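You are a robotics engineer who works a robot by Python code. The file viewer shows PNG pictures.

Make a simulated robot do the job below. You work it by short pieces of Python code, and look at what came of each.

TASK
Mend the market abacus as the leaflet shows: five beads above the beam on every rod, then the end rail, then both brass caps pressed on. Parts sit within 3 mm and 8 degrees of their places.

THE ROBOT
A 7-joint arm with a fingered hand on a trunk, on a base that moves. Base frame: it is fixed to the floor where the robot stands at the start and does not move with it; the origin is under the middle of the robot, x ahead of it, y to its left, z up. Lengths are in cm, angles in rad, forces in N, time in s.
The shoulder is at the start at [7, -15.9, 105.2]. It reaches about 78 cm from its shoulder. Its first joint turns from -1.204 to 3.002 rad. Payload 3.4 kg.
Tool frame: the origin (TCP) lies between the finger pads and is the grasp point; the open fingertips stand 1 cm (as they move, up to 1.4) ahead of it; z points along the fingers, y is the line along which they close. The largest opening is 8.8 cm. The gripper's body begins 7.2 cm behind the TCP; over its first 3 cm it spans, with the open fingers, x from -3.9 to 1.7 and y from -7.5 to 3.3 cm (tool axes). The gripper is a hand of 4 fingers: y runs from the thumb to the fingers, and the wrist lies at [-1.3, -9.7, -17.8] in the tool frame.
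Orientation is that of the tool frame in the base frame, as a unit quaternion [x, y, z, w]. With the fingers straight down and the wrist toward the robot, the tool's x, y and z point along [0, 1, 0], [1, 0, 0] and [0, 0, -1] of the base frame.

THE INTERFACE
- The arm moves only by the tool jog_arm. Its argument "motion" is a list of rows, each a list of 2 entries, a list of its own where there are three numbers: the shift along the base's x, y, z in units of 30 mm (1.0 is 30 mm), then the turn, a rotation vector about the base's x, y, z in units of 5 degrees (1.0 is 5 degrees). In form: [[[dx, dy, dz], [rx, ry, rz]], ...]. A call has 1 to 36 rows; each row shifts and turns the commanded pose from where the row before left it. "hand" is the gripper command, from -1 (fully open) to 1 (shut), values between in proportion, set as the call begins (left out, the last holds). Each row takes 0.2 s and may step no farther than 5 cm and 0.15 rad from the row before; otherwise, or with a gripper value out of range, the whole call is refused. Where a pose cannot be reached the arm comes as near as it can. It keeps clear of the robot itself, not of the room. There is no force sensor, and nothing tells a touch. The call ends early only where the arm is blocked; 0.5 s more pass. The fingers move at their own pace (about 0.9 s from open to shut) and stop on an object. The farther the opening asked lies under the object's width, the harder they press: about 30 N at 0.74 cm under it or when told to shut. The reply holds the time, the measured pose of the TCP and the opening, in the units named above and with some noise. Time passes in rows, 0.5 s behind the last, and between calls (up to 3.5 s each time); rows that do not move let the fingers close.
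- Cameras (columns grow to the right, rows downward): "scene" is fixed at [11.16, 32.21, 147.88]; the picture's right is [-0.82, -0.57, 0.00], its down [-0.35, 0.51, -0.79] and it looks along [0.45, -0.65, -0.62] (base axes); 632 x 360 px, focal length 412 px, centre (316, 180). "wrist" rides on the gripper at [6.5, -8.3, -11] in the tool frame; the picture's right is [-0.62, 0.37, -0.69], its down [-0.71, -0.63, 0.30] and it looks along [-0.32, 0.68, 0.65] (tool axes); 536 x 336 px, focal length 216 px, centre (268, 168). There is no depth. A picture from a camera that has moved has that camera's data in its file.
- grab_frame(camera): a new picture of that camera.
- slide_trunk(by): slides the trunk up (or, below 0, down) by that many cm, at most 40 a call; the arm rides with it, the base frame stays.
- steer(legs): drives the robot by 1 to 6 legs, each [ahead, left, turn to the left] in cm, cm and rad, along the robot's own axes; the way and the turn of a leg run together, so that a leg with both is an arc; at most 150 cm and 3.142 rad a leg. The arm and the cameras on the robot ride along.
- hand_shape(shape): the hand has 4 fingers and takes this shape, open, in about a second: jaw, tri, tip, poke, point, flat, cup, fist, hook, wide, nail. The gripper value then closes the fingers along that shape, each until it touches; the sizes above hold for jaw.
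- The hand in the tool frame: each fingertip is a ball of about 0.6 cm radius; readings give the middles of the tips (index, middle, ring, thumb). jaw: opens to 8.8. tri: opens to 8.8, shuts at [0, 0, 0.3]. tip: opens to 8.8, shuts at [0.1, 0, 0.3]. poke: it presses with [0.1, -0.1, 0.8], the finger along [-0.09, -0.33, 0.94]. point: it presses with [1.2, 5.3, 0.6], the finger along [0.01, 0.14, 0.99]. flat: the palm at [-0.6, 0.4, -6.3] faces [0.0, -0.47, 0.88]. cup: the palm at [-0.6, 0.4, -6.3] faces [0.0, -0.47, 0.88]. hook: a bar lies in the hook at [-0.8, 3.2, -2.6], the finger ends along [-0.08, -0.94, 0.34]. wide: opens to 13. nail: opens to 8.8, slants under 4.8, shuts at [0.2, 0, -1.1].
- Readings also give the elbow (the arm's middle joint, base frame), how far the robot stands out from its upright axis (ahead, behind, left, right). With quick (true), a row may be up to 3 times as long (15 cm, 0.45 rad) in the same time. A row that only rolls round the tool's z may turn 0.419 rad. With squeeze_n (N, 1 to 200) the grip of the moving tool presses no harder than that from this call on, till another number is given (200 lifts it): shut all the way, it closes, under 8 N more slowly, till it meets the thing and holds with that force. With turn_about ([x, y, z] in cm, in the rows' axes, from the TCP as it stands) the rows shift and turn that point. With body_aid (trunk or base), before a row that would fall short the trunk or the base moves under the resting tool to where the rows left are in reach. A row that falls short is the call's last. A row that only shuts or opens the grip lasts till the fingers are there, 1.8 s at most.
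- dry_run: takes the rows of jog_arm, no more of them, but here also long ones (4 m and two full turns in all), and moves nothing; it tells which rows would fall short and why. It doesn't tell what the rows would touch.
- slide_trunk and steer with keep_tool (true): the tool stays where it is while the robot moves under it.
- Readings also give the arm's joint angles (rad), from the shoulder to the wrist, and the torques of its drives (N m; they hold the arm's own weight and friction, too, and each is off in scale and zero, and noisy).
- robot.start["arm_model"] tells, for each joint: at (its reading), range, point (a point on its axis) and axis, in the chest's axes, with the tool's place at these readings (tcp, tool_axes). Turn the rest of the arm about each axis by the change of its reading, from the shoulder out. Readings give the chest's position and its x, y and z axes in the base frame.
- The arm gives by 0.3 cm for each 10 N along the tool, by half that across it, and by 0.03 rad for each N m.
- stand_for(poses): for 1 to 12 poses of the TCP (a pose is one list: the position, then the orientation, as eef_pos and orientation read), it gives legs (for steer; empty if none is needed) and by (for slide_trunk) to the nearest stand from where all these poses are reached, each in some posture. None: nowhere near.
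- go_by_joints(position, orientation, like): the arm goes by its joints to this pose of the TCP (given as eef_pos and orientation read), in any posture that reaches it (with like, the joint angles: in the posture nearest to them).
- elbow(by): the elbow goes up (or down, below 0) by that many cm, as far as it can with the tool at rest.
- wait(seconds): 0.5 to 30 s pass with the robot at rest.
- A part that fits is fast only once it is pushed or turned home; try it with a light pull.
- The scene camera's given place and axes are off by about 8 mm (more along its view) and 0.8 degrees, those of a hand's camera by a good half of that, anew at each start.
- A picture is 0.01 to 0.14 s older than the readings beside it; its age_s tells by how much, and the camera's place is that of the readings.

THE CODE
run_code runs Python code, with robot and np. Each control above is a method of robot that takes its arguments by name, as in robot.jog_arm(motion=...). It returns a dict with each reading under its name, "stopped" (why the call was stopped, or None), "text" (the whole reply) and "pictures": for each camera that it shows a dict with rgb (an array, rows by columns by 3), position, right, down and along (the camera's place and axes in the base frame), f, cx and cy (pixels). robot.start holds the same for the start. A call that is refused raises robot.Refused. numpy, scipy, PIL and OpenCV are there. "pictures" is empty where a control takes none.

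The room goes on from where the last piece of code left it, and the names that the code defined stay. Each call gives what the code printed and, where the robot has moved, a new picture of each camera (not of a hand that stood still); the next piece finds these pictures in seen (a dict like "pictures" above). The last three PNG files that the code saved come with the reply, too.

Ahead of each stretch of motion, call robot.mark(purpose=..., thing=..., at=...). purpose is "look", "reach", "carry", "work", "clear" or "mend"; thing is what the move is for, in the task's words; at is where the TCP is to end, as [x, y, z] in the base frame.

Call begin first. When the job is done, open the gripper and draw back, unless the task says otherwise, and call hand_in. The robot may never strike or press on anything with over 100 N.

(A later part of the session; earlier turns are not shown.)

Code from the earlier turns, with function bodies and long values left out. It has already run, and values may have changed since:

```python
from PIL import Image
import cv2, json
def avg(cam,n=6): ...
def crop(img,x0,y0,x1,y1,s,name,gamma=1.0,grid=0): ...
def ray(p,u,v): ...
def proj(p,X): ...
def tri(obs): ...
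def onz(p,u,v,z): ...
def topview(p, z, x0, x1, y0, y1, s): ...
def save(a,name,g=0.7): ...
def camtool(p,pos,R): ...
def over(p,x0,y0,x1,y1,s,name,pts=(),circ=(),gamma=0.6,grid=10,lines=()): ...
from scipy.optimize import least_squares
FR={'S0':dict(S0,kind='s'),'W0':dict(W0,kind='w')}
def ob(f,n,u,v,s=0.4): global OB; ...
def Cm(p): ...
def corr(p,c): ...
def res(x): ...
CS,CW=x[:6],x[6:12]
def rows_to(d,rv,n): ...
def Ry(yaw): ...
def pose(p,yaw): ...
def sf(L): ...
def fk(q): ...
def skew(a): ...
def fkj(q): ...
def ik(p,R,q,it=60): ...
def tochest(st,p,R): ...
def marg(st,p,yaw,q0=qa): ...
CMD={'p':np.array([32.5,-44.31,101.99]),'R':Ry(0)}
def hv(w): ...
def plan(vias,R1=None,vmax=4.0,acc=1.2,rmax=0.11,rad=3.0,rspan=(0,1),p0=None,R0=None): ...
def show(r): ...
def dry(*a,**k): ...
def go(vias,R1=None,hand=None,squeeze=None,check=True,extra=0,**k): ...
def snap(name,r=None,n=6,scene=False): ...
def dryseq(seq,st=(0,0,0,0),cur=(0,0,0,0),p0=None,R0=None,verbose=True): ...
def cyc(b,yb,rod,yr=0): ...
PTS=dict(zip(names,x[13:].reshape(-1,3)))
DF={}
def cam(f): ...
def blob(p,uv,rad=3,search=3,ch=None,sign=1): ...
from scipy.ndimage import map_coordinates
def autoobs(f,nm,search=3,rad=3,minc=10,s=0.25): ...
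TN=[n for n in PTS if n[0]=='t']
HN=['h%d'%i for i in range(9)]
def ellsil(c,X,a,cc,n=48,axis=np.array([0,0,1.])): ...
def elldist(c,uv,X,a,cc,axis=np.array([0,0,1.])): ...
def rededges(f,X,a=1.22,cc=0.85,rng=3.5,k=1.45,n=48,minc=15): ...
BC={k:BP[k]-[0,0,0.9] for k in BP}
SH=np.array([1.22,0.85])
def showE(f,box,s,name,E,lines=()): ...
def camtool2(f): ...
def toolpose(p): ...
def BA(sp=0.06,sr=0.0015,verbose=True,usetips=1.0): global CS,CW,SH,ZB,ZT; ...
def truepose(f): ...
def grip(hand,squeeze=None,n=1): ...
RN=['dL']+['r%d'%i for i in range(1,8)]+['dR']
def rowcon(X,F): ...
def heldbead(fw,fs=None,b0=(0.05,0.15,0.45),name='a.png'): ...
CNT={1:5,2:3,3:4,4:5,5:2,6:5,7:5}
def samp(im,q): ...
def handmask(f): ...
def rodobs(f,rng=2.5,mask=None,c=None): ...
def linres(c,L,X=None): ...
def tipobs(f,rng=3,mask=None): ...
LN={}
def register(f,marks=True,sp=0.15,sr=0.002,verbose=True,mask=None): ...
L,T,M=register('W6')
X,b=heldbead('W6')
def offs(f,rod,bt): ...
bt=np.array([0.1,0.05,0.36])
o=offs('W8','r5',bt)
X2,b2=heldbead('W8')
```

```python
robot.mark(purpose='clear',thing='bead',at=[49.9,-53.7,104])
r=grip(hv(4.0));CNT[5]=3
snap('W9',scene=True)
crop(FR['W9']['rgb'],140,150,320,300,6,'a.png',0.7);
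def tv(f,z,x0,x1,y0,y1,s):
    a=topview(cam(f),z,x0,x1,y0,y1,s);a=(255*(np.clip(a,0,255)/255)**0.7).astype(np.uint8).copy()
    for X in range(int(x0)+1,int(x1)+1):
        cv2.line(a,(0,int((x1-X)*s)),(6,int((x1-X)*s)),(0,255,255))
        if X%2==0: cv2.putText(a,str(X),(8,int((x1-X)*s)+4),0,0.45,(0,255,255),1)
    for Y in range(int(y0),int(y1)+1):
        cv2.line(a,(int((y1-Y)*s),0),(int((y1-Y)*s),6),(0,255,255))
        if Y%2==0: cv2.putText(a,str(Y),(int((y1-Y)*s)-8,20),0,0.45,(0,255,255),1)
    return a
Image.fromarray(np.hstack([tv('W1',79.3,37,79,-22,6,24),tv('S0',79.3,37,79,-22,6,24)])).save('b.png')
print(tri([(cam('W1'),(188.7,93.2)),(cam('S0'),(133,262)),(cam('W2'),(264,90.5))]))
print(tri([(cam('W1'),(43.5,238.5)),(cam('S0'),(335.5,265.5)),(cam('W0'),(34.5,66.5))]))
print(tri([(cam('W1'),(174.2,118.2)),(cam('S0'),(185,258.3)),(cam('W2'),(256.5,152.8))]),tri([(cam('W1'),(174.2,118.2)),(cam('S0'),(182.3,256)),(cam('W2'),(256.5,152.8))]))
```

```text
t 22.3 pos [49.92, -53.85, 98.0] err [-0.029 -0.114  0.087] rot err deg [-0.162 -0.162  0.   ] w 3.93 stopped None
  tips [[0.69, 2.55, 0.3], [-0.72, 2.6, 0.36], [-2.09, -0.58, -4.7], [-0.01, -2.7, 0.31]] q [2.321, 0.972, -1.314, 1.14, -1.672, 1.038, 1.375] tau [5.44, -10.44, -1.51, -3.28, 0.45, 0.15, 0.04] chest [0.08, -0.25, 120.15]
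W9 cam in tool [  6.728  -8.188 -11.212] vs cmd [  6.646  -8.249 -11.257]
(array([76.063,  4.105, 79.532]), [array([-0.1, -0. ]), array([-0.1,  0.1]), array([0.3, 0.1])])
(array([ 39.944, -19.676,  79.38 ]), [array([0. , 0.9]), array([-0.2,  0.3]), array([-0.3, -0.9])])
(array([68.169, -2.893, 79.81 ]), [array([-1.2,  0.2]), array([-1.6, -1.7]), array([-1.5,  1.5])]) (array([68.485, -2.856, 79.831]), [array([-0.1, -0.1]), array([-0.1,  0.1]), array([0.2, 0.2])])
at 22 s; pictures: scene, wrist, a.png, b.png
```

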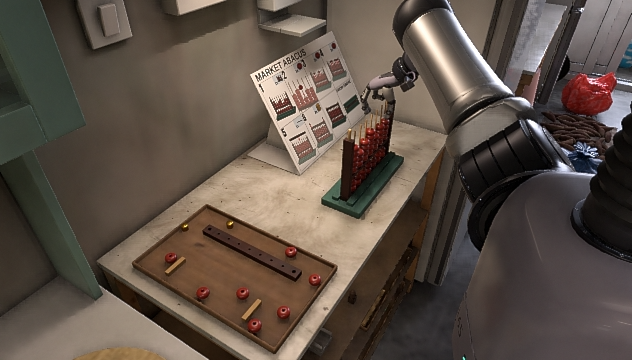

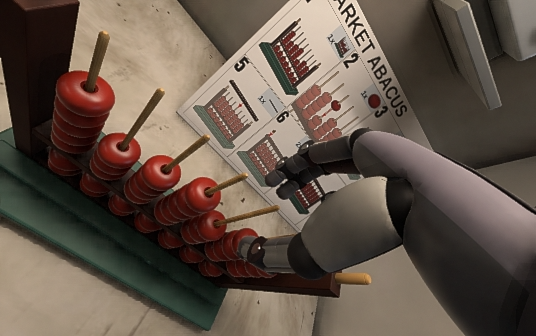

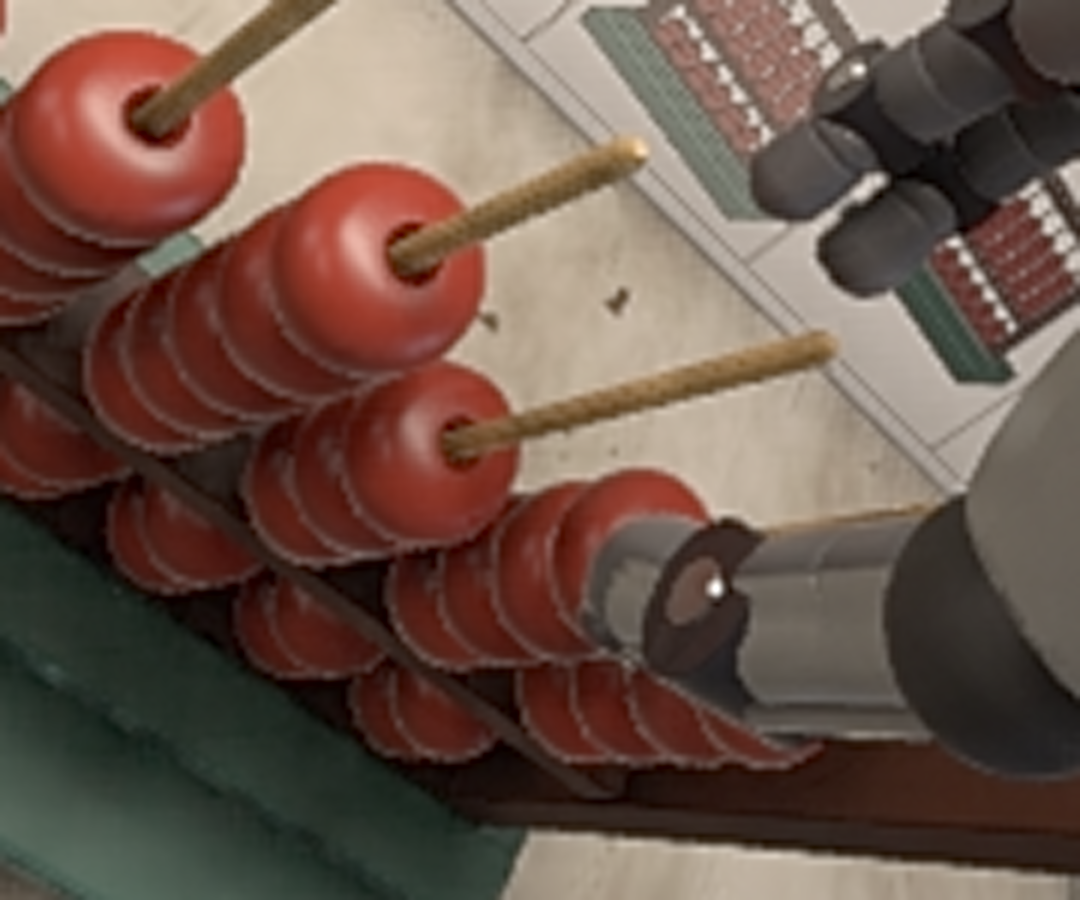

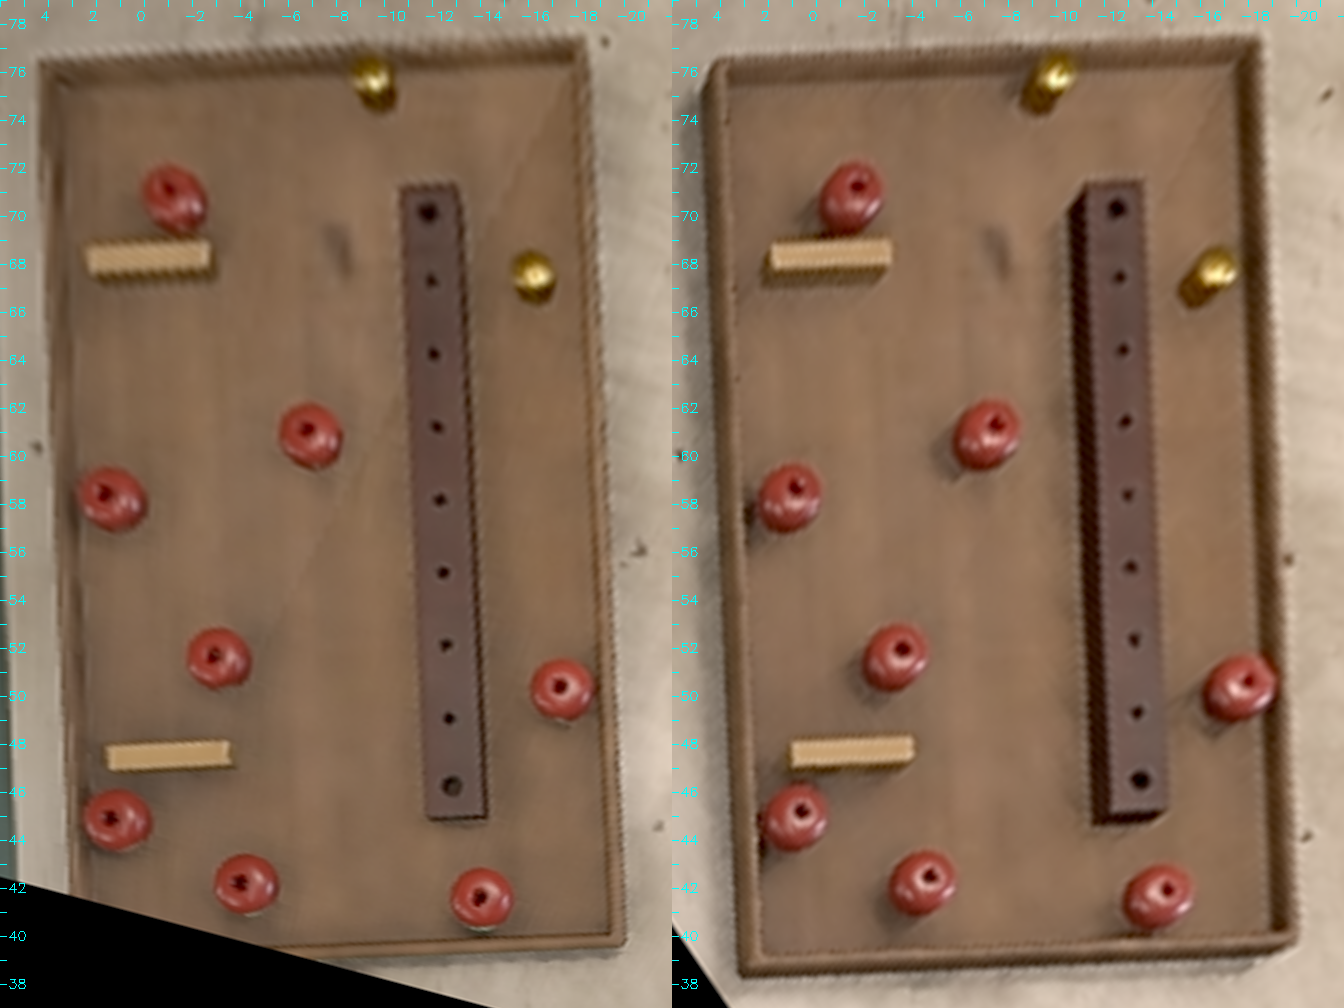

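```python
LEFT=set('ABCDEFH')
def regtray(f,sp=0.15,sr=0.002,holes=True,verbose=True,mask=None):
    m=handmask(f) if mask is None else mask
    if mask is None:
        cv2.fillPoly(m,[np.array([(232,232),(270,230),(290,230),(290,275),(255,275),(232,258)])],1)
        m[188:232,240:276]=0
    for it,rng in enumerate((5,2,1.2)):
        c=cam(f);E={};M={}
        for k in LEFT:
            z=(BC[k]-c['position'])@c['along']
            if z<4: continue
            e=rededges(f,BC[k],*SH,rng=min(rng*max(1,15/z),8),minc=8)
            if len(e): e=e[[not m[int(np.clip(v,0,335)),int(np.clip(u,0,535))] for u,v in e]]
            if len(e)>12: E[k]=e
        if it:
            for n in TN+(HN if holes else []):
                if n in('t19','t20','t21','t16'): continue
                z=(PTS[n]-c['position'])@c['along']
                if z<3: continue
                uv=proj(c,PTS[n])
                if not(8<uv[0]<527 and 8<uv[1]<327) or m[int(uv[1]),int(uv[0])]: continue
                rad=3 if n[0]=='t' else int(np.clip(round((0.8 if n in('h0','h8') else 0.5)*c['f']/z+0.5),3,12))
                b=blob(FR[f],uv,rad,1)
                if b is not None and b[1]>12 and b[2]<0.2*b[1] and np.linalg.norm(b[0]-uv)<rng+0.5: M[n]=b[0]
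        base=corr(FR[f],CW)
        def fn(d):
            c=corr(base,d);r=[d[:3]/sp,d[3:]/sr]
            r+=[elldist(c,e,BC[k],*SH)/(1.0*max(1,15/((BC[k]-c['position'])@c['along']))) for k,e in E.items()]+[(proj(c,PTS[n])-uv)/0.35 for n,uv in M.items()]
            return np.concatenate(r)
        s=least_squares(fn,DF.get(f,np.zeros(6)),loss='soft_l1',x_scale=[.1]*3+[.002]*3);DF[f]=s.x
    c=cam(f)
    if verbose: print(f,'DF',s.x[:3],np.degrees(s.x[3:]),'beads',{k:(len(e),round(float(np.median(np.abs(elldist(c,e,BC[k],*SH)))),2)) for k,e in E.items()},'marks',{n:np.round(uv-proj(c,PTS[n]),1).tolist() for n,uv in M.items()})
    return E,M
BG=np.array([0.02,0.06,0.32])
def beadtarget(f,k):
    """bead centre as this picture sees it (height known), and the shift to its grasp"""
    c=cam(f);X=BC[k].copy()
    for rng in (2,1.2):
        e=rededges(f,X,*SH,rng=rng,minc=8)
        s=least_squares(lambda a:elldist(c,e,np.r_[a,X[2]],*SH)/0.3,X[:2],loss='cauchy');X[:2]=s.x
    pt,Rt=truepose(f);print('bead',k,X,'vs map',X-BC[k],'in tool',Rt.T@(X-pt),'true-cmd',pt-CMD['p'])
    return X-Rt@BG-pt
NF=[10]
def nf(): NF[0]+=1; return 'W%d'%NF[0]
def reachbead(k,yaw,w=4.0,via=None):
    g=BC[k]-Ry(yaw)@BG;p=CMD['p'].copy();h=g+[0.12,0,3.2]
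    V=[np.r_[p[:2],104.5],(51,-34,104.5) if via is None else via,h+[0,-1.5,7],h]
    k_=dict(R1=Ry(yaw),rad=[3,10,6],rspan=(0.15,0.92))
    if not dry(V,**k_): return None
    robot.mark(purpose='reach',thing='bead',at=[float(a) for a in g])
    go(V,hand=hv(w),**k_);f=nf();snap(f);regtray(f);d=beadtarget(f,k);print('shift',d);return d
d=reachbead('E',35)
```

```text
19 rows: every row is in reach
t 26.6 pos [51.55, -3.21, 83.06] err [-0.074  0.034  0.09 ] rot err deg [ 0.102 -0.053 -0.128] w 4.0 stopped None
  tips [[0.68, 2.59, 0.31], [-0.72, 2.6, 0.36], [-2.09, -0.58, -4.7], [-0.01, -2.7, 0.31]] q [1.941, -0.049, -0.421, 1.962, -0.691, 0.834, 0.545] tau [14.5, -0.29, -0.9, -1.38, 0.31, 0.53, 0.0] chest [0.19, -0.04, 120.03]
W11 cam in tool [  6.709  -8.159 -11.198] vs cmd [  6.788  -8.205 -11.28 ]
W11 DF [0.038 0.012 0.019] [ 0.064 -0.177  0.039] beads {'F': (28, 0.21), 'E': (42, 0.27), 'C': (36, 0.26), 'D': (48, 0.21)} marks {'t8': [0.1, 0.6], 't9': [0.0, 0.2], 't10': [-0.1, 0.0], 't17': [0.0, -0.2], 'h3': [0.1, -0.0], 'h4': [0.1, -0.0], 'h5': [0.2, -0.0]}
bead E [51.517 -3.175 79.45 ] vs map [-0.025  0.019  0.   ] in tool [ 0.084 -0.033  3.704] true-cmd [-0.034  0.019  0.184]
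shift [-0.112 -0.    -3.384]
at 27 s; pictures: scene, wrist
```

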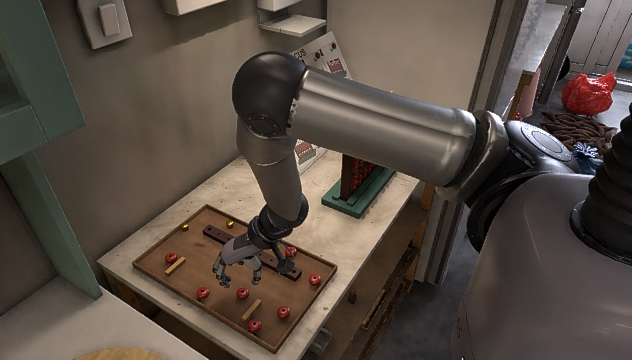

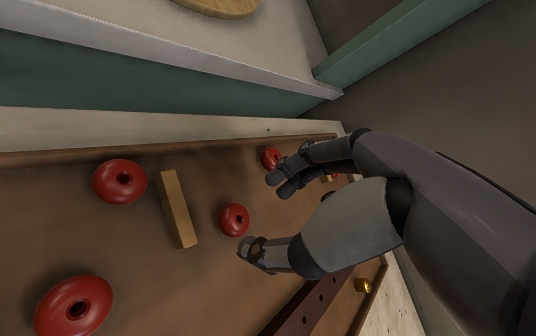

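```python
def takebead(k,d):
    go([CMD['p']+d],vmax=2,acc=0.8);f=nf();snap(f);regtray(f);e=beadtarget(f,k);print('left',e)
    if np.abs(e[:2]).max()>0.25 or abs(e[2])>0.17: print('NOT closing');return
    grip(1,8);LEFT.discard(k);f2=nf();snap(f2);regtray(f2);return heldbead(f2)
takebead('E',d)
```

```text
t 28.4 pos [51.48, -3.36, 79.77] err [-0.033 -0.116  0.185] rot err deg [ 0.102 -0.053 -0.128] w 4.0 stopped None
  tips [[0.68, 2.59, 0.31], [-0.72, 2.6, 0.36], [-2.09, -0.58, -4.7], [-0.01, -2.7, 0.31]] q [1.827, -0.028, -0.403, 1.881, -0.632, 0.852, 0.506] tau [15.62, -0.91, -1.13, -0.65, 0.24, 0.5, -0.01] chest [0.18, -0.04, 120.03]
W12 cam in tool [  6.68   -8.082 -11.038] vs cmd [  6.612  -8.18  -11.215]
W12 DF [-0.016 -0.018 -0.144] [ 0.058 -0.044  0.024] beads {'F': (23, 0.29), 'E': (36, 0.41), 'C': (31, 0.48), 'D': (48, 0.31)} marks {'t8': [-0.2, 0.4], 't10': [-0.1, 0.0], 't17': [0.1, -0.3], 'h2': [0.0, 0.0], 'h3': [0.2, 0.1], 'h4': [0.2, 0.1], 'h5': [0.2, 0.1]}
bead E [51.489 -3.173 79.45 ] vs map [-0.053  0.02   0.   ] in tool [0.116 0.113 0.347] true-cmd [-0.051 -0.089  0.211]
left [-0.011  0.109 -0.026]
t 30.5 pos [51.44, -3.37, 79.79] err [-0.073 -0.126  0.205] rot err deg [ 0.102 -0.053 -0.128] w 1.93 stopped None
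  tips [[0.73, 1.68, 0.34], [-0.84, 1.37, 0.18], [-2.08, -0.65, -5.2], [-0.12, -1.44, 0.22]] q [1.827, -0.03, -0.403, 1.883, -0.632, 0.853, 0.506] tau [15.36, -0.66, -0.97, -0.86, 0.18, 0.44, 0.04] chest [0.18, -0.04, 120.03]
W13 cam in tool [  6.674  -8.074 -11.038] vs cmd [  6.621  -8.21  -11.235]
W13 DF [-0.046 -0.005 -0.142] [ 0.048 -0.018  0.008] beads {'F': (22, 0.29), 'C': (32, 0.52), 'D': (48, 0.3)} marks {'t8': [-0.1, 0.4], 't10': [0.0, 0.1], 't17': [-0.0, -0.3], 'h2': [-0.0, -0.2], 'h3': [0.1, 0.0], 'h4': [0.0, -0.0], 'h5': [0.1, 0.0]}
bead [51.429 -3.15  79.546] in tool [0.158 0.125 0.248] rms 0.48 50
at 31 s; pictures: scene, wrist, a.png
```

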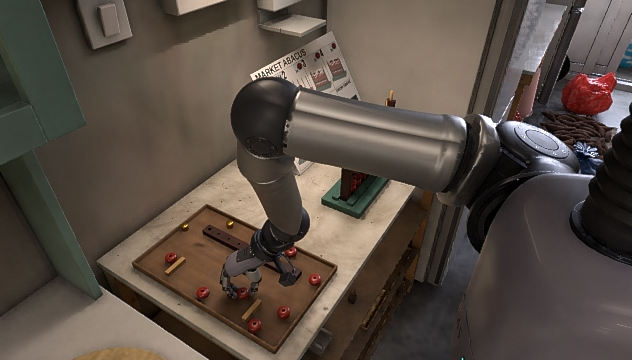

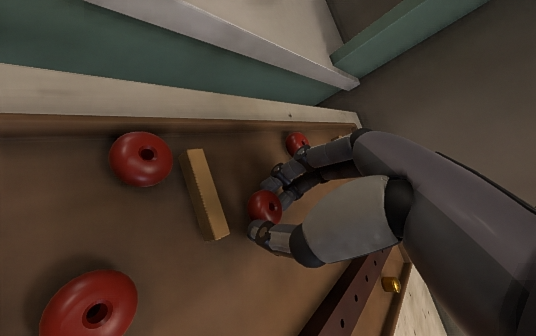

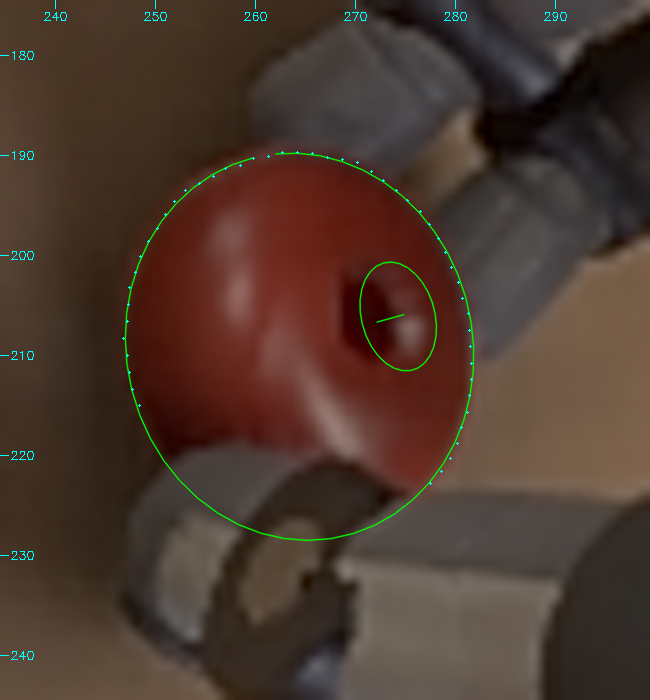

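```python
def carrybead(i,bt,lift=12,via=(52,-30,105)):
    T=PTS['r%d'%i];h=T+[0,0,1.7]-Ry(0)@np.array(bt)-OFFA;p=CMD['p'].copy()
    V=[p+[0,0,lift],via,np.r_[h[:2],104.6],h];k_=dict(R1=Ry(0),rad=[8,10,2.5],rspan=(0.1,0.8))
    if not dry(V,**k_): return None
    robot.mark(purpose='carry',thing='bead',at=[float(a) for a in T+[0,0,-0.9]])
    go(V,**k_);return lineup(i)
def lineup(i):
    f=nf();snap(f,scene=True);register(f);X,b=heldbead(f);X2,b2=heldbead(f,'S'+f[1:]);T=PTS['r%d'%i]
    pt,Rt=truepose(f);print('true-cmd',pt-CMD['p'],'offset mono',X-T,'stereo',X2-T)
    # on the same ray, at the height that the bead had in the hand when gripped
    c=cam(f);d=X2-c['position'];Xz=X2+d*(ZG-b2[2])/(Rt.T@d)[2];print('offset by grip height',Xz-T)
    uv=proj(cam('S'+f[1:]),T).astype(int);crop(FR['S'+f[1:]]['rgb'],uv[0]-25,uv[1]-25,uv[0]+25,uv[1]+25,14,'b.png',0.7,5)
    return (X2+Xz)/2-T
OFFA=np.array([-0.12,0.03,0.08]);ZG=0.32
o=carrybead(2,(0.12,0.14,0.33));print(o)
```

```text
18 rows: every row is in reach
t 34.8 pos [49.14, -44.97, 101.11] err [-0.227 -0.223  0.209] rot err deg [-0.081  0.081  0.081] w 1.89 stopped None
  tips [[0.73, 1.68, 0.34], [-0.78, 1.25, 0.25], [-2.12, -0.37, -5.48], [-0.07, -1.37, 0.21]] q [2.531, 0.648, -1.319, 1.627, -1.676, 0.89, 1.229] tau [6.91, -9.9, -1.14, -3.23, 0.49, 0.14, -0.01] chest [0.21, -0.19, 120.1]
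W14 cam in tool [  6.636  -8.306 -11.098] vs cmd [  6.417  -8.527 -11.309]
W14 DF [-0.026 -0.1    0.053] [0.136 0.001 0.061] lines {'dL': (3, 0.16), 'r1': (5, -0.07), 'r2': (14, -0.16), 'r5': (14, 0.17), 'r6': (5, 0.18), 'r7': (5, -0.08), 'dR': (5, 0.13)}
  tips {'dL': [-0.3, 0.3], 'r1': [0.7, -0.3], 'r5': [0.3, -0.0], 'r6': [0.4, 0.0], 'r7': [0.6, 0.1], 'dR': [-0.7, -0.1]} marks {'t1': [0.1, 0.1], 't2': [0.2, 0.0], 't3': [-0.2, 0.1], 't4': [-0.1, 0.2], 't6': [0.1, 0.1], 't7': [-0.2, -0.1], 't8': [-0.1, 0.1], 't9': [-0.1, -0.2], 't10': [0.1, -0.0], 't11': [-0.2, -0.0], 't14': [0.1, -0.2], 't15': [-0.1, 0.0]}
bead [ 49.325 -44.77  100.849] in tool [0.193 0.188 0.254] rms 0.53 51
bead [ 49.328 -44.771 100.849] in tool [0.193 0.192 0.255] rms 0.86 51
true-cmd [-0.23  -0.217  0.203] offset mono [-0.062 -0.174  1.898] stereo [-0.058 -0.174  1.898]
offset by grip height [-0.007 -0.215  1.832]
[-0.033 -0.195  1.865]
at 35 s; pictures: scene, wrist, a.png, b.png
```

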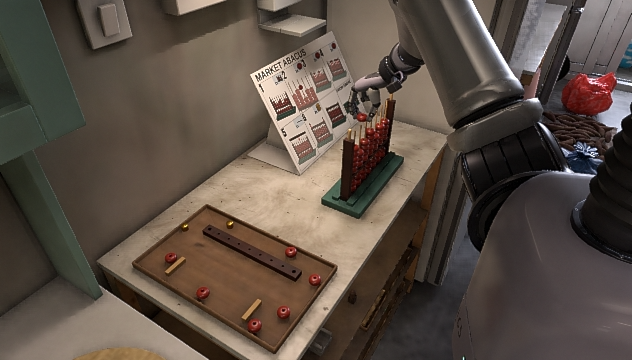

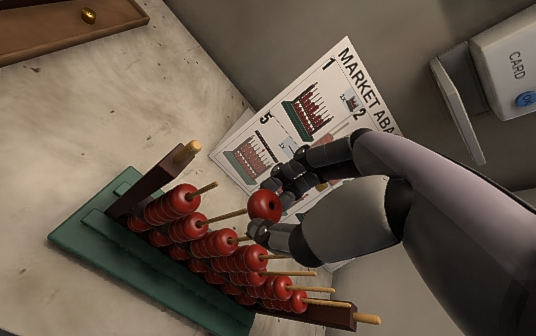

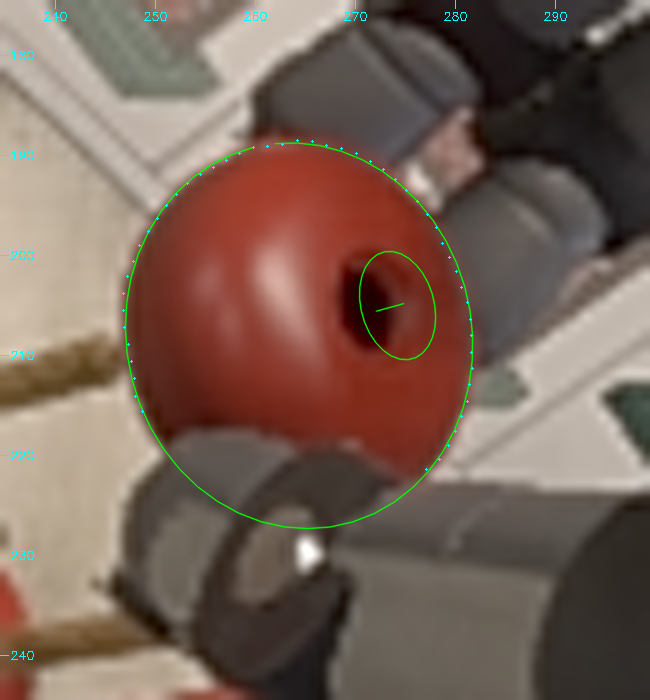

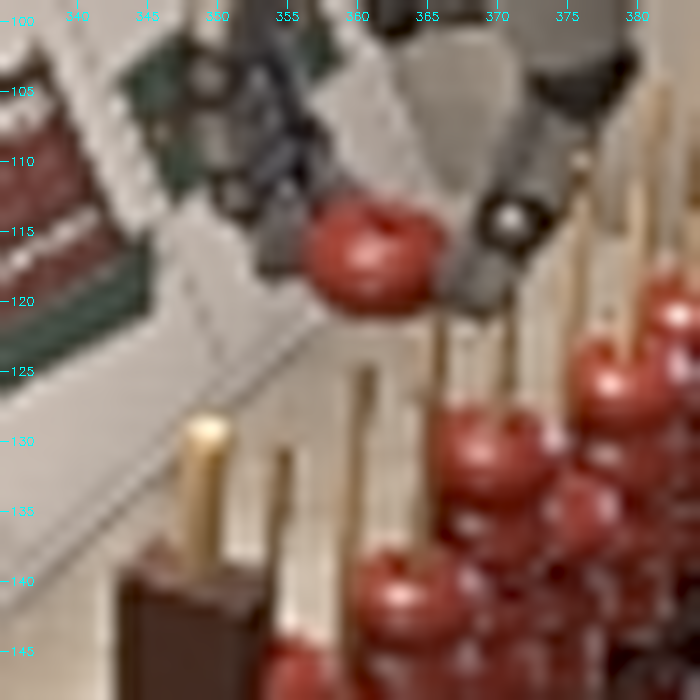

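```python
def thread(i,o):
    if np.hypot(o[0],o[1])>0.07:
        go([CMD['p']+[-o[0],-o[1],1.2-o[2]]],vmax=1,acc=0.5);o=lineup(i);print('o',o)
        if np.hypot(o[0],o[1])>0.13: print('not in line');return o
    p=CMD['p'];go([p+[-o[0],-o[1],min(-0.2,1.0-o[2])],p+[-o[0],-o[1],-1.25-o[2]]],vmax=0.7,acc=0.4,rad=0.1)
    f=nf();snap(f,scene=True);register(f);X,b=heldbead(f);print('bead-tip',X-PTS['r%d'%i]);return X-PTS['r%d'%i]
o=thread(2,o)
```

```text
t 35.8 pos [49.24, -44.66, 100.56] err [-0.159 -0.108  0.324] rot err deg [-0.243  0.081  0.   ] w 1.9 stopped None
  tips [[0.73, 1.68, 0.34], [-0.71, 1.4, 0.11], [-2.12, -0.37, -5.48], [-0.07, -1.37, 0.21]] q [2.525, 0.658, -1.302, 1.634, -1.662, 0.874, 1.208] tau [6.25, -9.9, -1.01, -3.06, 0.43, 0.21, 0.02] chest [0.21, -0.19, 120.1]
W15 cam in tool [  6.573  -8.406 -11.016] vs cmd [  6.512  -8.549 -11.324]
W15 DF [-0.02  -0.031  0.143] [ 0.081 -0.14  -0.025] lines {'dL': (4, 0.19), 'r1': (5, -0.13), 'r2': (11, -0.18), 'r5': (14, 0.03), 'r6': (5, -0.14), 'r7': (5, 0.06), 'dR': (5, 0.22)}
  tips {'dL': [-0.1, 0.0], 'r1': [1.0, -0.5], 'r5': [0.5, 0.0], 'r6': [0.6, 0.1], 'r7': [0.7, 0.1], 'dR': [-0.7, -0.1]} marks {'t1': [-0.0, 0.0], 't2': [0.0, 0.0], 't3': [-0.2, 0.1], 't4': [-0.2, 0.2], 't6': [-0.0, 0.2], 't7': [-0.2, -0.1], 't8': [0.1, 0.2], 't9': [-0.3, -0.4], 't10': [-0.1, -0.1], 't11': [-0.2, -0.1], 't14': [0.0, -0.2], 't15': [0.1, 0.4], 't18': [1.5, -1.0]}
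bead [ 49.329 -44.583 100.133] in tool [0.182 0.18  0.236] rms 0.57 51
bead [ 49.337 -44.587 100.127] in tool [0.178 0.188 0.242] rms 0.81 51
true-cmd [-0.25  -0.213  0.134] offset mono [-0.058  0.013  1.182] stereo [-0.05   0.01   1.176]
offset by grip height [ 0.012 -0.039  1.099]
o [-0.019 -0.015  1.138]
t 37.2 pos [49.43, -44.63, 98.1] err [ 0.011 -0.092  0.251] rot err deg [-0.243  0.081  0.081] w 1.8 stopped None
  tips [[0.69, 1.61, 0.33], [-0.71, 1.4, 0.11], [-2.12, -0.37, -5.48], [-0.1, -1.55, 0.2]] q [2.505, 0.707, -1.255, 1.628, -1.62, 0.838, 1.148] tau [6.41, -9.92, -0.97, -3.29, 0.45, 0.17, 0.01] chest [0.22, -0.2, 120.1]
W16 cam in tool [  6.685  -8.426 -11.127] vs cmd [  6.628  -8.409 -11.361]
W16 DF [-0.117  0.031  0.156] [ 0.1   -0.089  0.029] lines {'dL': (5, 0.06), 'r1': (5, -0.1), 'r2': (4, -0.35), 'r5': (14, 0.07), 'r6': (5, -0.03), 'r7': (5, 0.08), 'dR': (3, 0.11)}
  tips {'dL': [-0.3, 0.3], 'r1': [0.4, -0.2], 'r5': [0.2, 0.0], 'r6': [0.2, 0.0], 'r7': [0.2, 0.1]} marks {'t1': [0.2, 0.0], 't2': [0.3, -0.0], 't3': [-0.2, 0.2], 't4': [-0.2, 0.1], 't6': [0.1, 0.2], 't7': [-0.2, -0.1], 't8': [0.2, 0.2], 't9': [-0.2, -0.3], 't10': [-0.1, -0.1], 't14': [0.1, -0.2], 't15': [-0.0, 0.2]}
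bead [ 49.34  -44.499  97.732] in tool [0.123 0.082 0.201] rms 0.82 50
bead-tip [-0.047  0.098 -1.219]
at 37 s; pictures: scene, wrist, b.png, a.png
```

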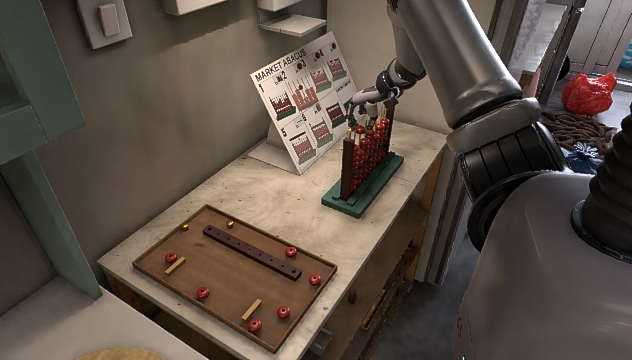

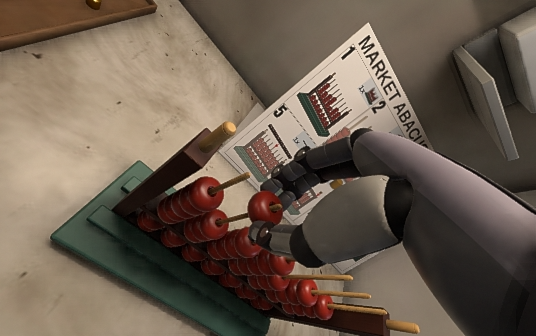

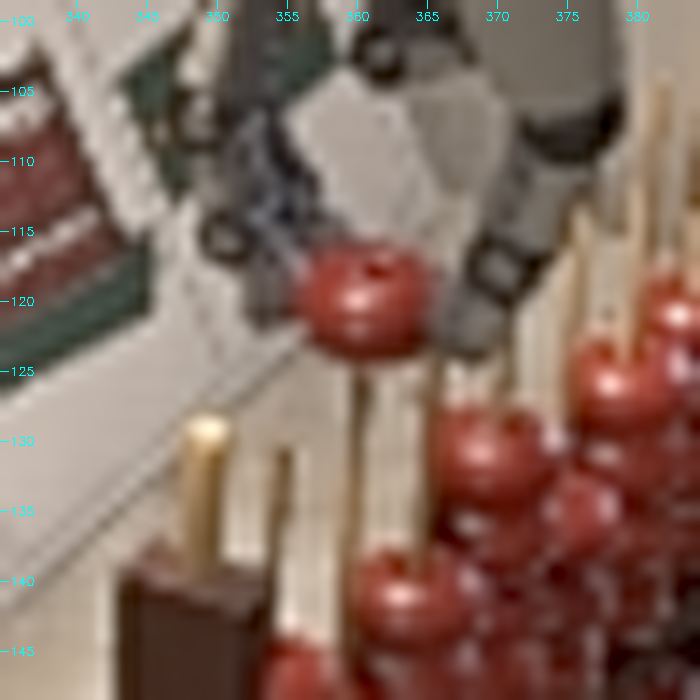

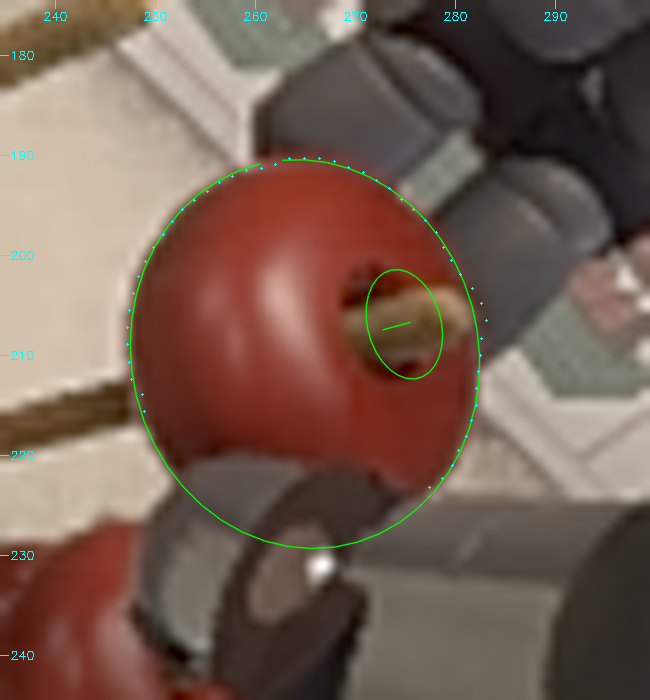

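```python
def release(i):
    robot.mark(purpose='clear',thing='bead',at=[float(a) for a in CMD['p']+[0,0,6]])
    grip(hv(4.0));CNT[i]+=1;f=nf();snap(f);crop(FR[f]['rgb'],130,150,330,320,5,'a.png',0.7)
release(2)
im=np.vstack([np.hstack([FR['W1']['rgb'][:170,:400],FR['W2']['rgb'][:170,:400]]),np.hstack([FR['W11']['rgb'][:170,:400],FR['W12']['rgb'][:170,:400]])])
crop(im,0,0,800,340,2,'b.png',0.7,20)
print(tri([(cam('W1'),(203,66)),(cam('W2'),(274,35)),(cam('W11'),(343,92)),(cam('W12'),(359,83))]))
```

```text
t 38.7 pos [49.42, -44.62, 98.09] err [ 0.001 -0.082  0.241] rot err deg [-0.081  0.081  0.081] w 3.91 stopped None
  tips [[0.64, 2.49, 0.41], [-0.74, 2.51, 0.29], [-2.07, -0.61, -4.77], [0.02, -2.68, 0.29]] q [2.505, 0.707, -1.255, 1.628, -1.62, 0.836, 1.148] tau [6.81, -10.57, -1.0, -3.17, 0.34, 0.25, 0.05] chest [0.21, -0.19, 120.1]
W17 cam in tool [  6.706  -8.416 -11.118] vs cmd [  6.628  -8.409 -11.361]
(array([84.575, 12.557, 80.507]), [array([ 0., -0.]), array([-0. , -0.6]), array([-0.1,  0.7]), array([ 0. , -0.3])])
at 39 s; pictures: scene, wrist, a.png, b.png
```

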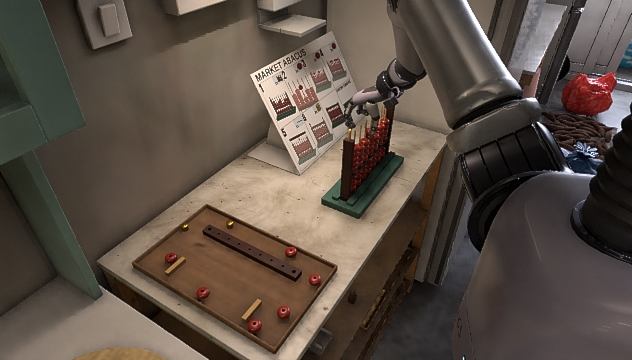

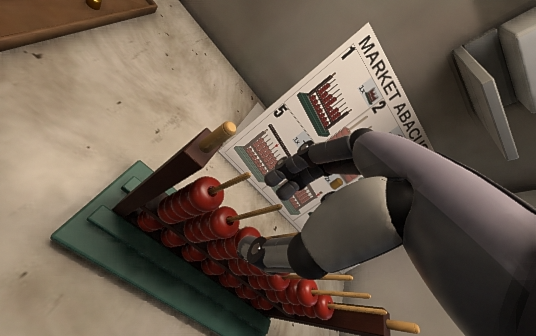

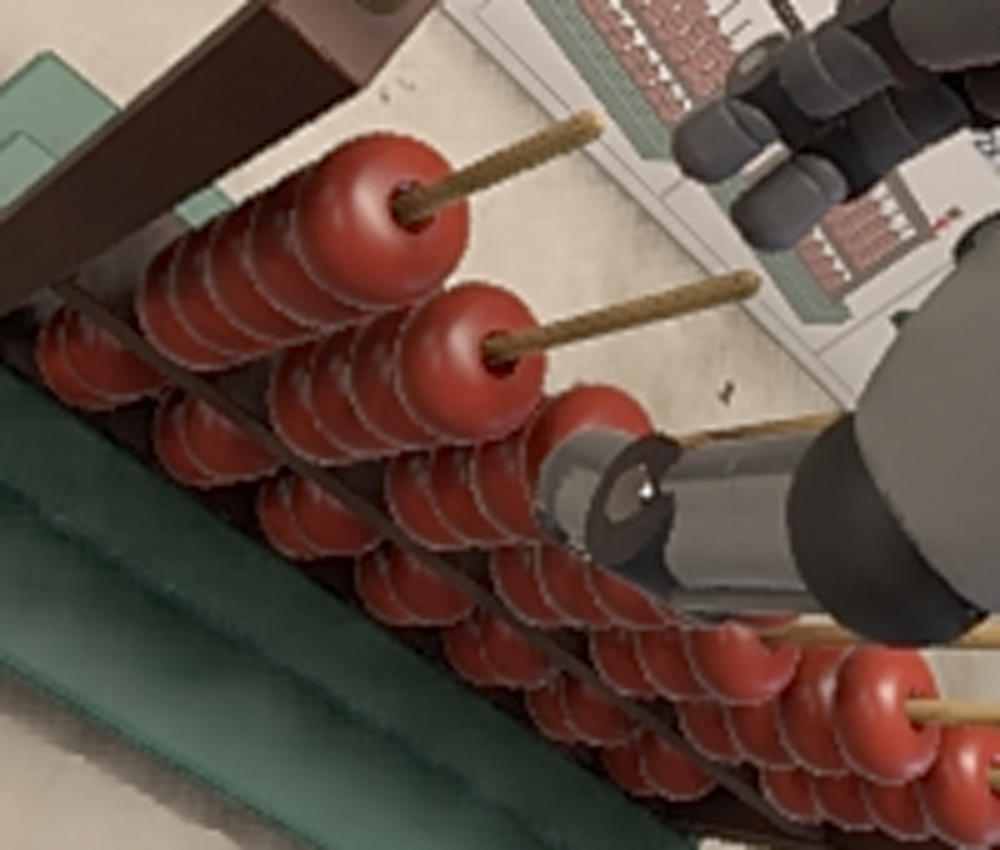

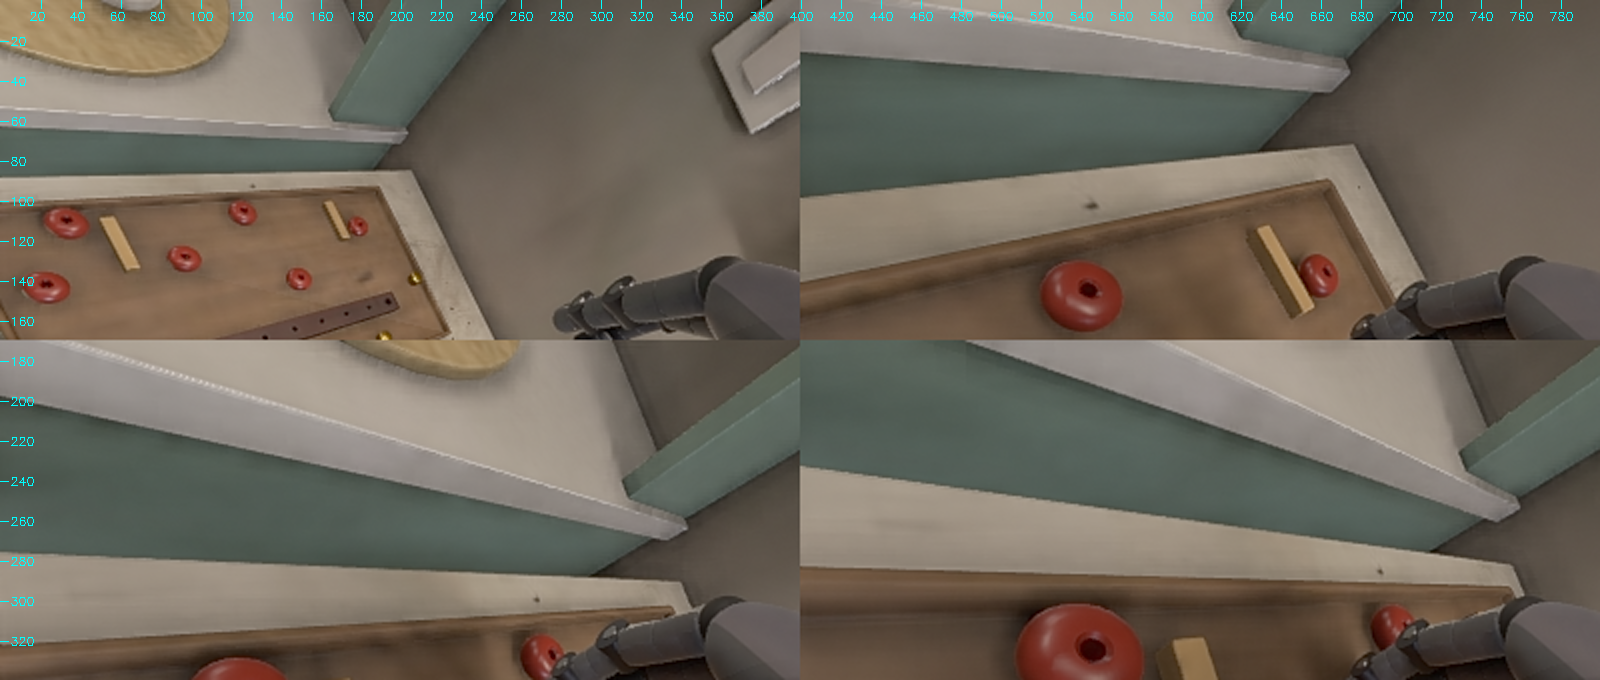

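```python
d=reachbead('F',3)
```

```text
18 rows: every row is in reach
t 42.8 pos [58.15, 1.02, 83.15] err [-0.046 -0.124  0.18 ] rot err deg [-0.245  0.075  0.079] w 3.91 stopped None
  tips [[0.64, 2.49, 0.41], [-0.74, 2.51, 0.29], [-2.13, -0.58, -4.6], [0.02, -2.68, 0.29]] q [1.895, -0.253, -0.393, 1.723, -0.251, 0.372, 0.883] tau [15.94, -0.4, -1.61, -1.95, 0.26, 0.41, 0.02] chest [0.13, -0.02, 120.14]
W18 cam in tool [  6.605  -8.252 -11.135] vs cmd [  6.519  -8.297 -11.3  ]
W18 DF [ 0.047 -0.046  0.055] [ 0.021 -0.036  0.008] beads {'F': (43, 0.16)} marks {'t6': [-0.1, -0.1], 't7': [0.2, 0.0], 't17': [0.3, 0.0], 'h3': [-0.0, 0.0], 'h4': [0.0, 0.1]}
bead F [58.132  1.176 79.45 ] vs map [-0.004  0.009  0.   ] in tool [ 0.261 -0.026  3.734] true-cmd [-0.019 -0.212  0.215]
shift [-0.104  0.222 -3.415]
at 43 s; pictures: scene, wrist
```

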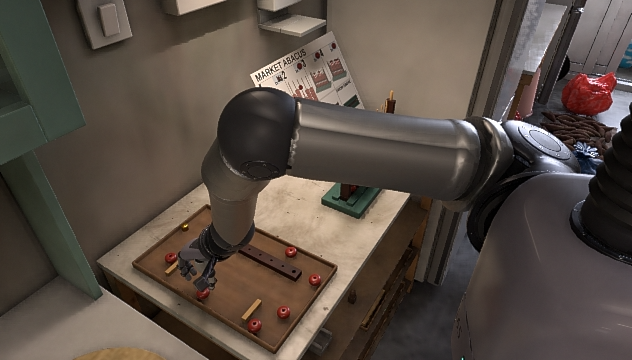

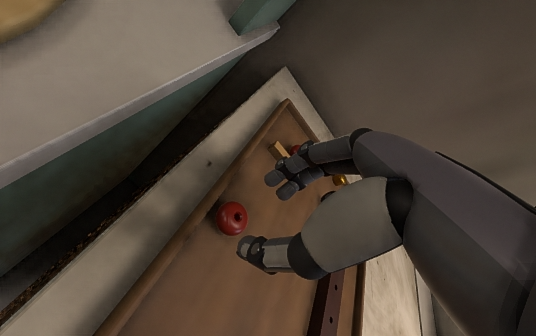

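```python
res_=takebead('F',d);print(res_)
```

```text
t 44.1 pos [57.96, 1.44, 79.61] err [-0.132  0.074  0.055] rot err deg [-0.245  0.075  0.079] w 3.91 stopped None
  tips [[0.64, 2.49, 0.41], [-0.74, 2.51, 0.29], [-2.13, -0.58, -4.6], [0.02, -2.68, 0.29]] q [1.772, -0.25, -0.4, 1.627, -0.152, 0.386, 0.822] tau [16.19, -0.23, -1.6, -1.82, 0.25, 0.42, -0.01] chest [0.23, -0.14, 120.28]
W19 cam in tool [  6.603  -8.201 -10.965] vs cmd [  6.719  -8.322 -11.005]
W19 DF [ 0.213 -0.058 -0.021] [-0.081  0.048  0.021] beads {'F': (32, 0.26)} marks {'t6': [-0.3, -0.2], 't7': [0.1, -0.8], 't17': [0.4, -0.1], 'h2': [0.0, 0.2], 'h3': [0.1, 0.3]}
bead F [58.114  1.202 79.45 ] vs map [-0.022  0.034  0.   ] in tool [-0.086  0.047  0.195] true-cmd [-0.03 -0.08  0.09]
left [-0.007 -0.107  0.125]
t 45.6 pos [57.95, 1.44, 79.6] err [-0.142  0.074  0.045] rot err deg [-0.245  0.075  0.079] w 1.68 stopped None
  tips [[0.66, 1.18, 0.28], [-0.8, 1.49, 0.28], [-2.21, -0.61, -4.81], [-0.01, -1.66, 0.2]] q [1.772, -0.25, -0.4, 1.627, -0.15, 0.386, 0.822] tau [16.32, 0.18, -1.37, -1.59, 0.17, 0.36, 0.05] chest [0.23, -0.15, 120.28]
W20 cam in tool [  6.613  -8.201 -10.965] vs cmd [  6.729  -8.332 -10.995]
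W20 DF [ 0.177 -0.041 -0.015] [-0.079  0.097 -0.027] beads {} marks {'t6': [-0.2, -0.2], 't7': [0.1, -0.7], 't17': [0.1, -0.1], 'h2': [-0.0, 0.3], 'h3': [-0.0, 0.2], 'h4': [-0.1, 0.1]}
bead [58.161  1.025 79.249] in tool [-0.278  0.1    0.367] rms 0.77 47
(array([58.161,  1.025, 79.249]), array([-0.278,  0.1  ,  0.367]))
at 46 s; pictures: scene, wrist, a.png
```

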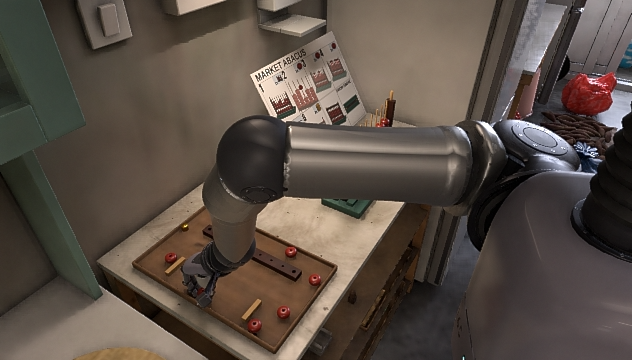

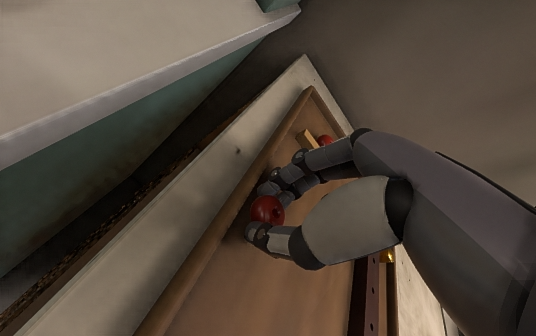

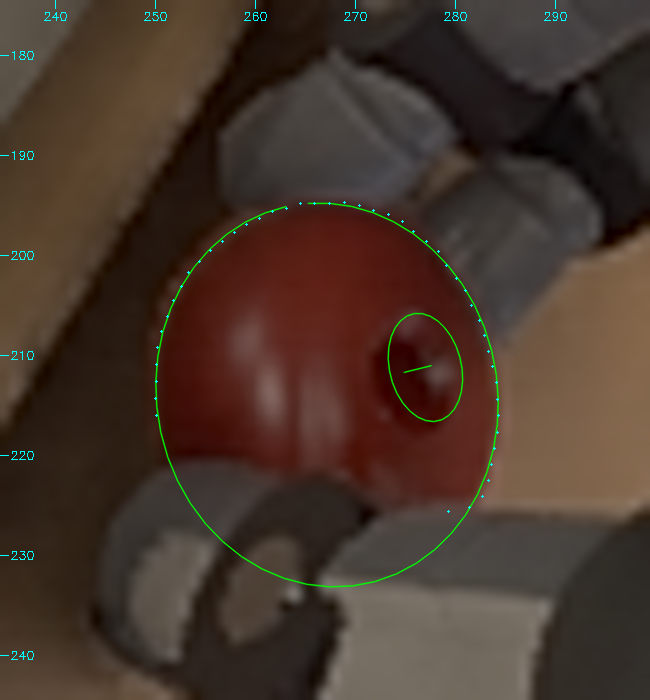

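```python
ZG=0.22;OFFA=np.array([-0.15,-0.08,0.1])
o=carrybead(5,(-0.18,-0.02,0.22));print(o)
```

```text
21 rows: every row is in reach
t 51.5 pos [49.88, -53.39, 101.01] err [-0.098 -0.08   0.234] rot err deg [-0.162  0.     0.   ] w 1.68 stopped None
  tips [[0.72, 1.17, 0.32], [-0.8, 1.43, 0.27], [-2.12, -0.23, -5.52], [0.08, -1.62, 0.19]] q [2.538, 0.927, -1.368, 1.178, -1.854, 0.976, 1.429] tau [4.41, -12.25, -0.65, -4.02, 0.32, 0.1, 0.08] chest [0.13, -0.24, 120.08]
W21 cam in tool [  6.619  -8.3   -10.939] vs cmd [  6.57   -8.398 -11.154]
W21 DF [-0.096 -0.103 -0.042] [ 0.146  0.098 -0.161] lines {'dL': (5, 0.15), 'r1': (5, 0.11), 'r2': (9, -0.05), 'r3': (9, -0.06), 'r4': (5, 0.05), 'r5': (12, -0.04), 'dR': (5, 0.27)}
  tips {'r1': [0.2, -0.4], 'r2': [0.1, -0.1], 'r3': [0.1, -0.1], 'r4': [0.1, -0.0], 'dR': [-0.5, 0.0]} marks {'t6': [-0.1, 0.3], 't7': [-0.4, -0.1], 't8': [-0.0, 0.2], 't9': [-0.2, -0.2], 't14': [0.1, -0.3], 't15': [0.1, 0.0]}
bead [ 49.93  -53.682 100.548] in tool [-0.339  0.107  0.343] rms 0.97 47
bead [ 49.883 -53.651 100.602] in tool [-0.308  0.06   0.289] rms 1.28 46
true-cmd [-0.157 -0.031  0.113] offset mono [ 0.122 -0.112  1.593] stereo [ 0.075 -0.08   1.646]
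offset by grip height [ 0.021 -0.034  1.715]
[ 0.048 -0.057  1.68 ]
at 52 s; pictures: scene, wrist, a.png, b.png
```

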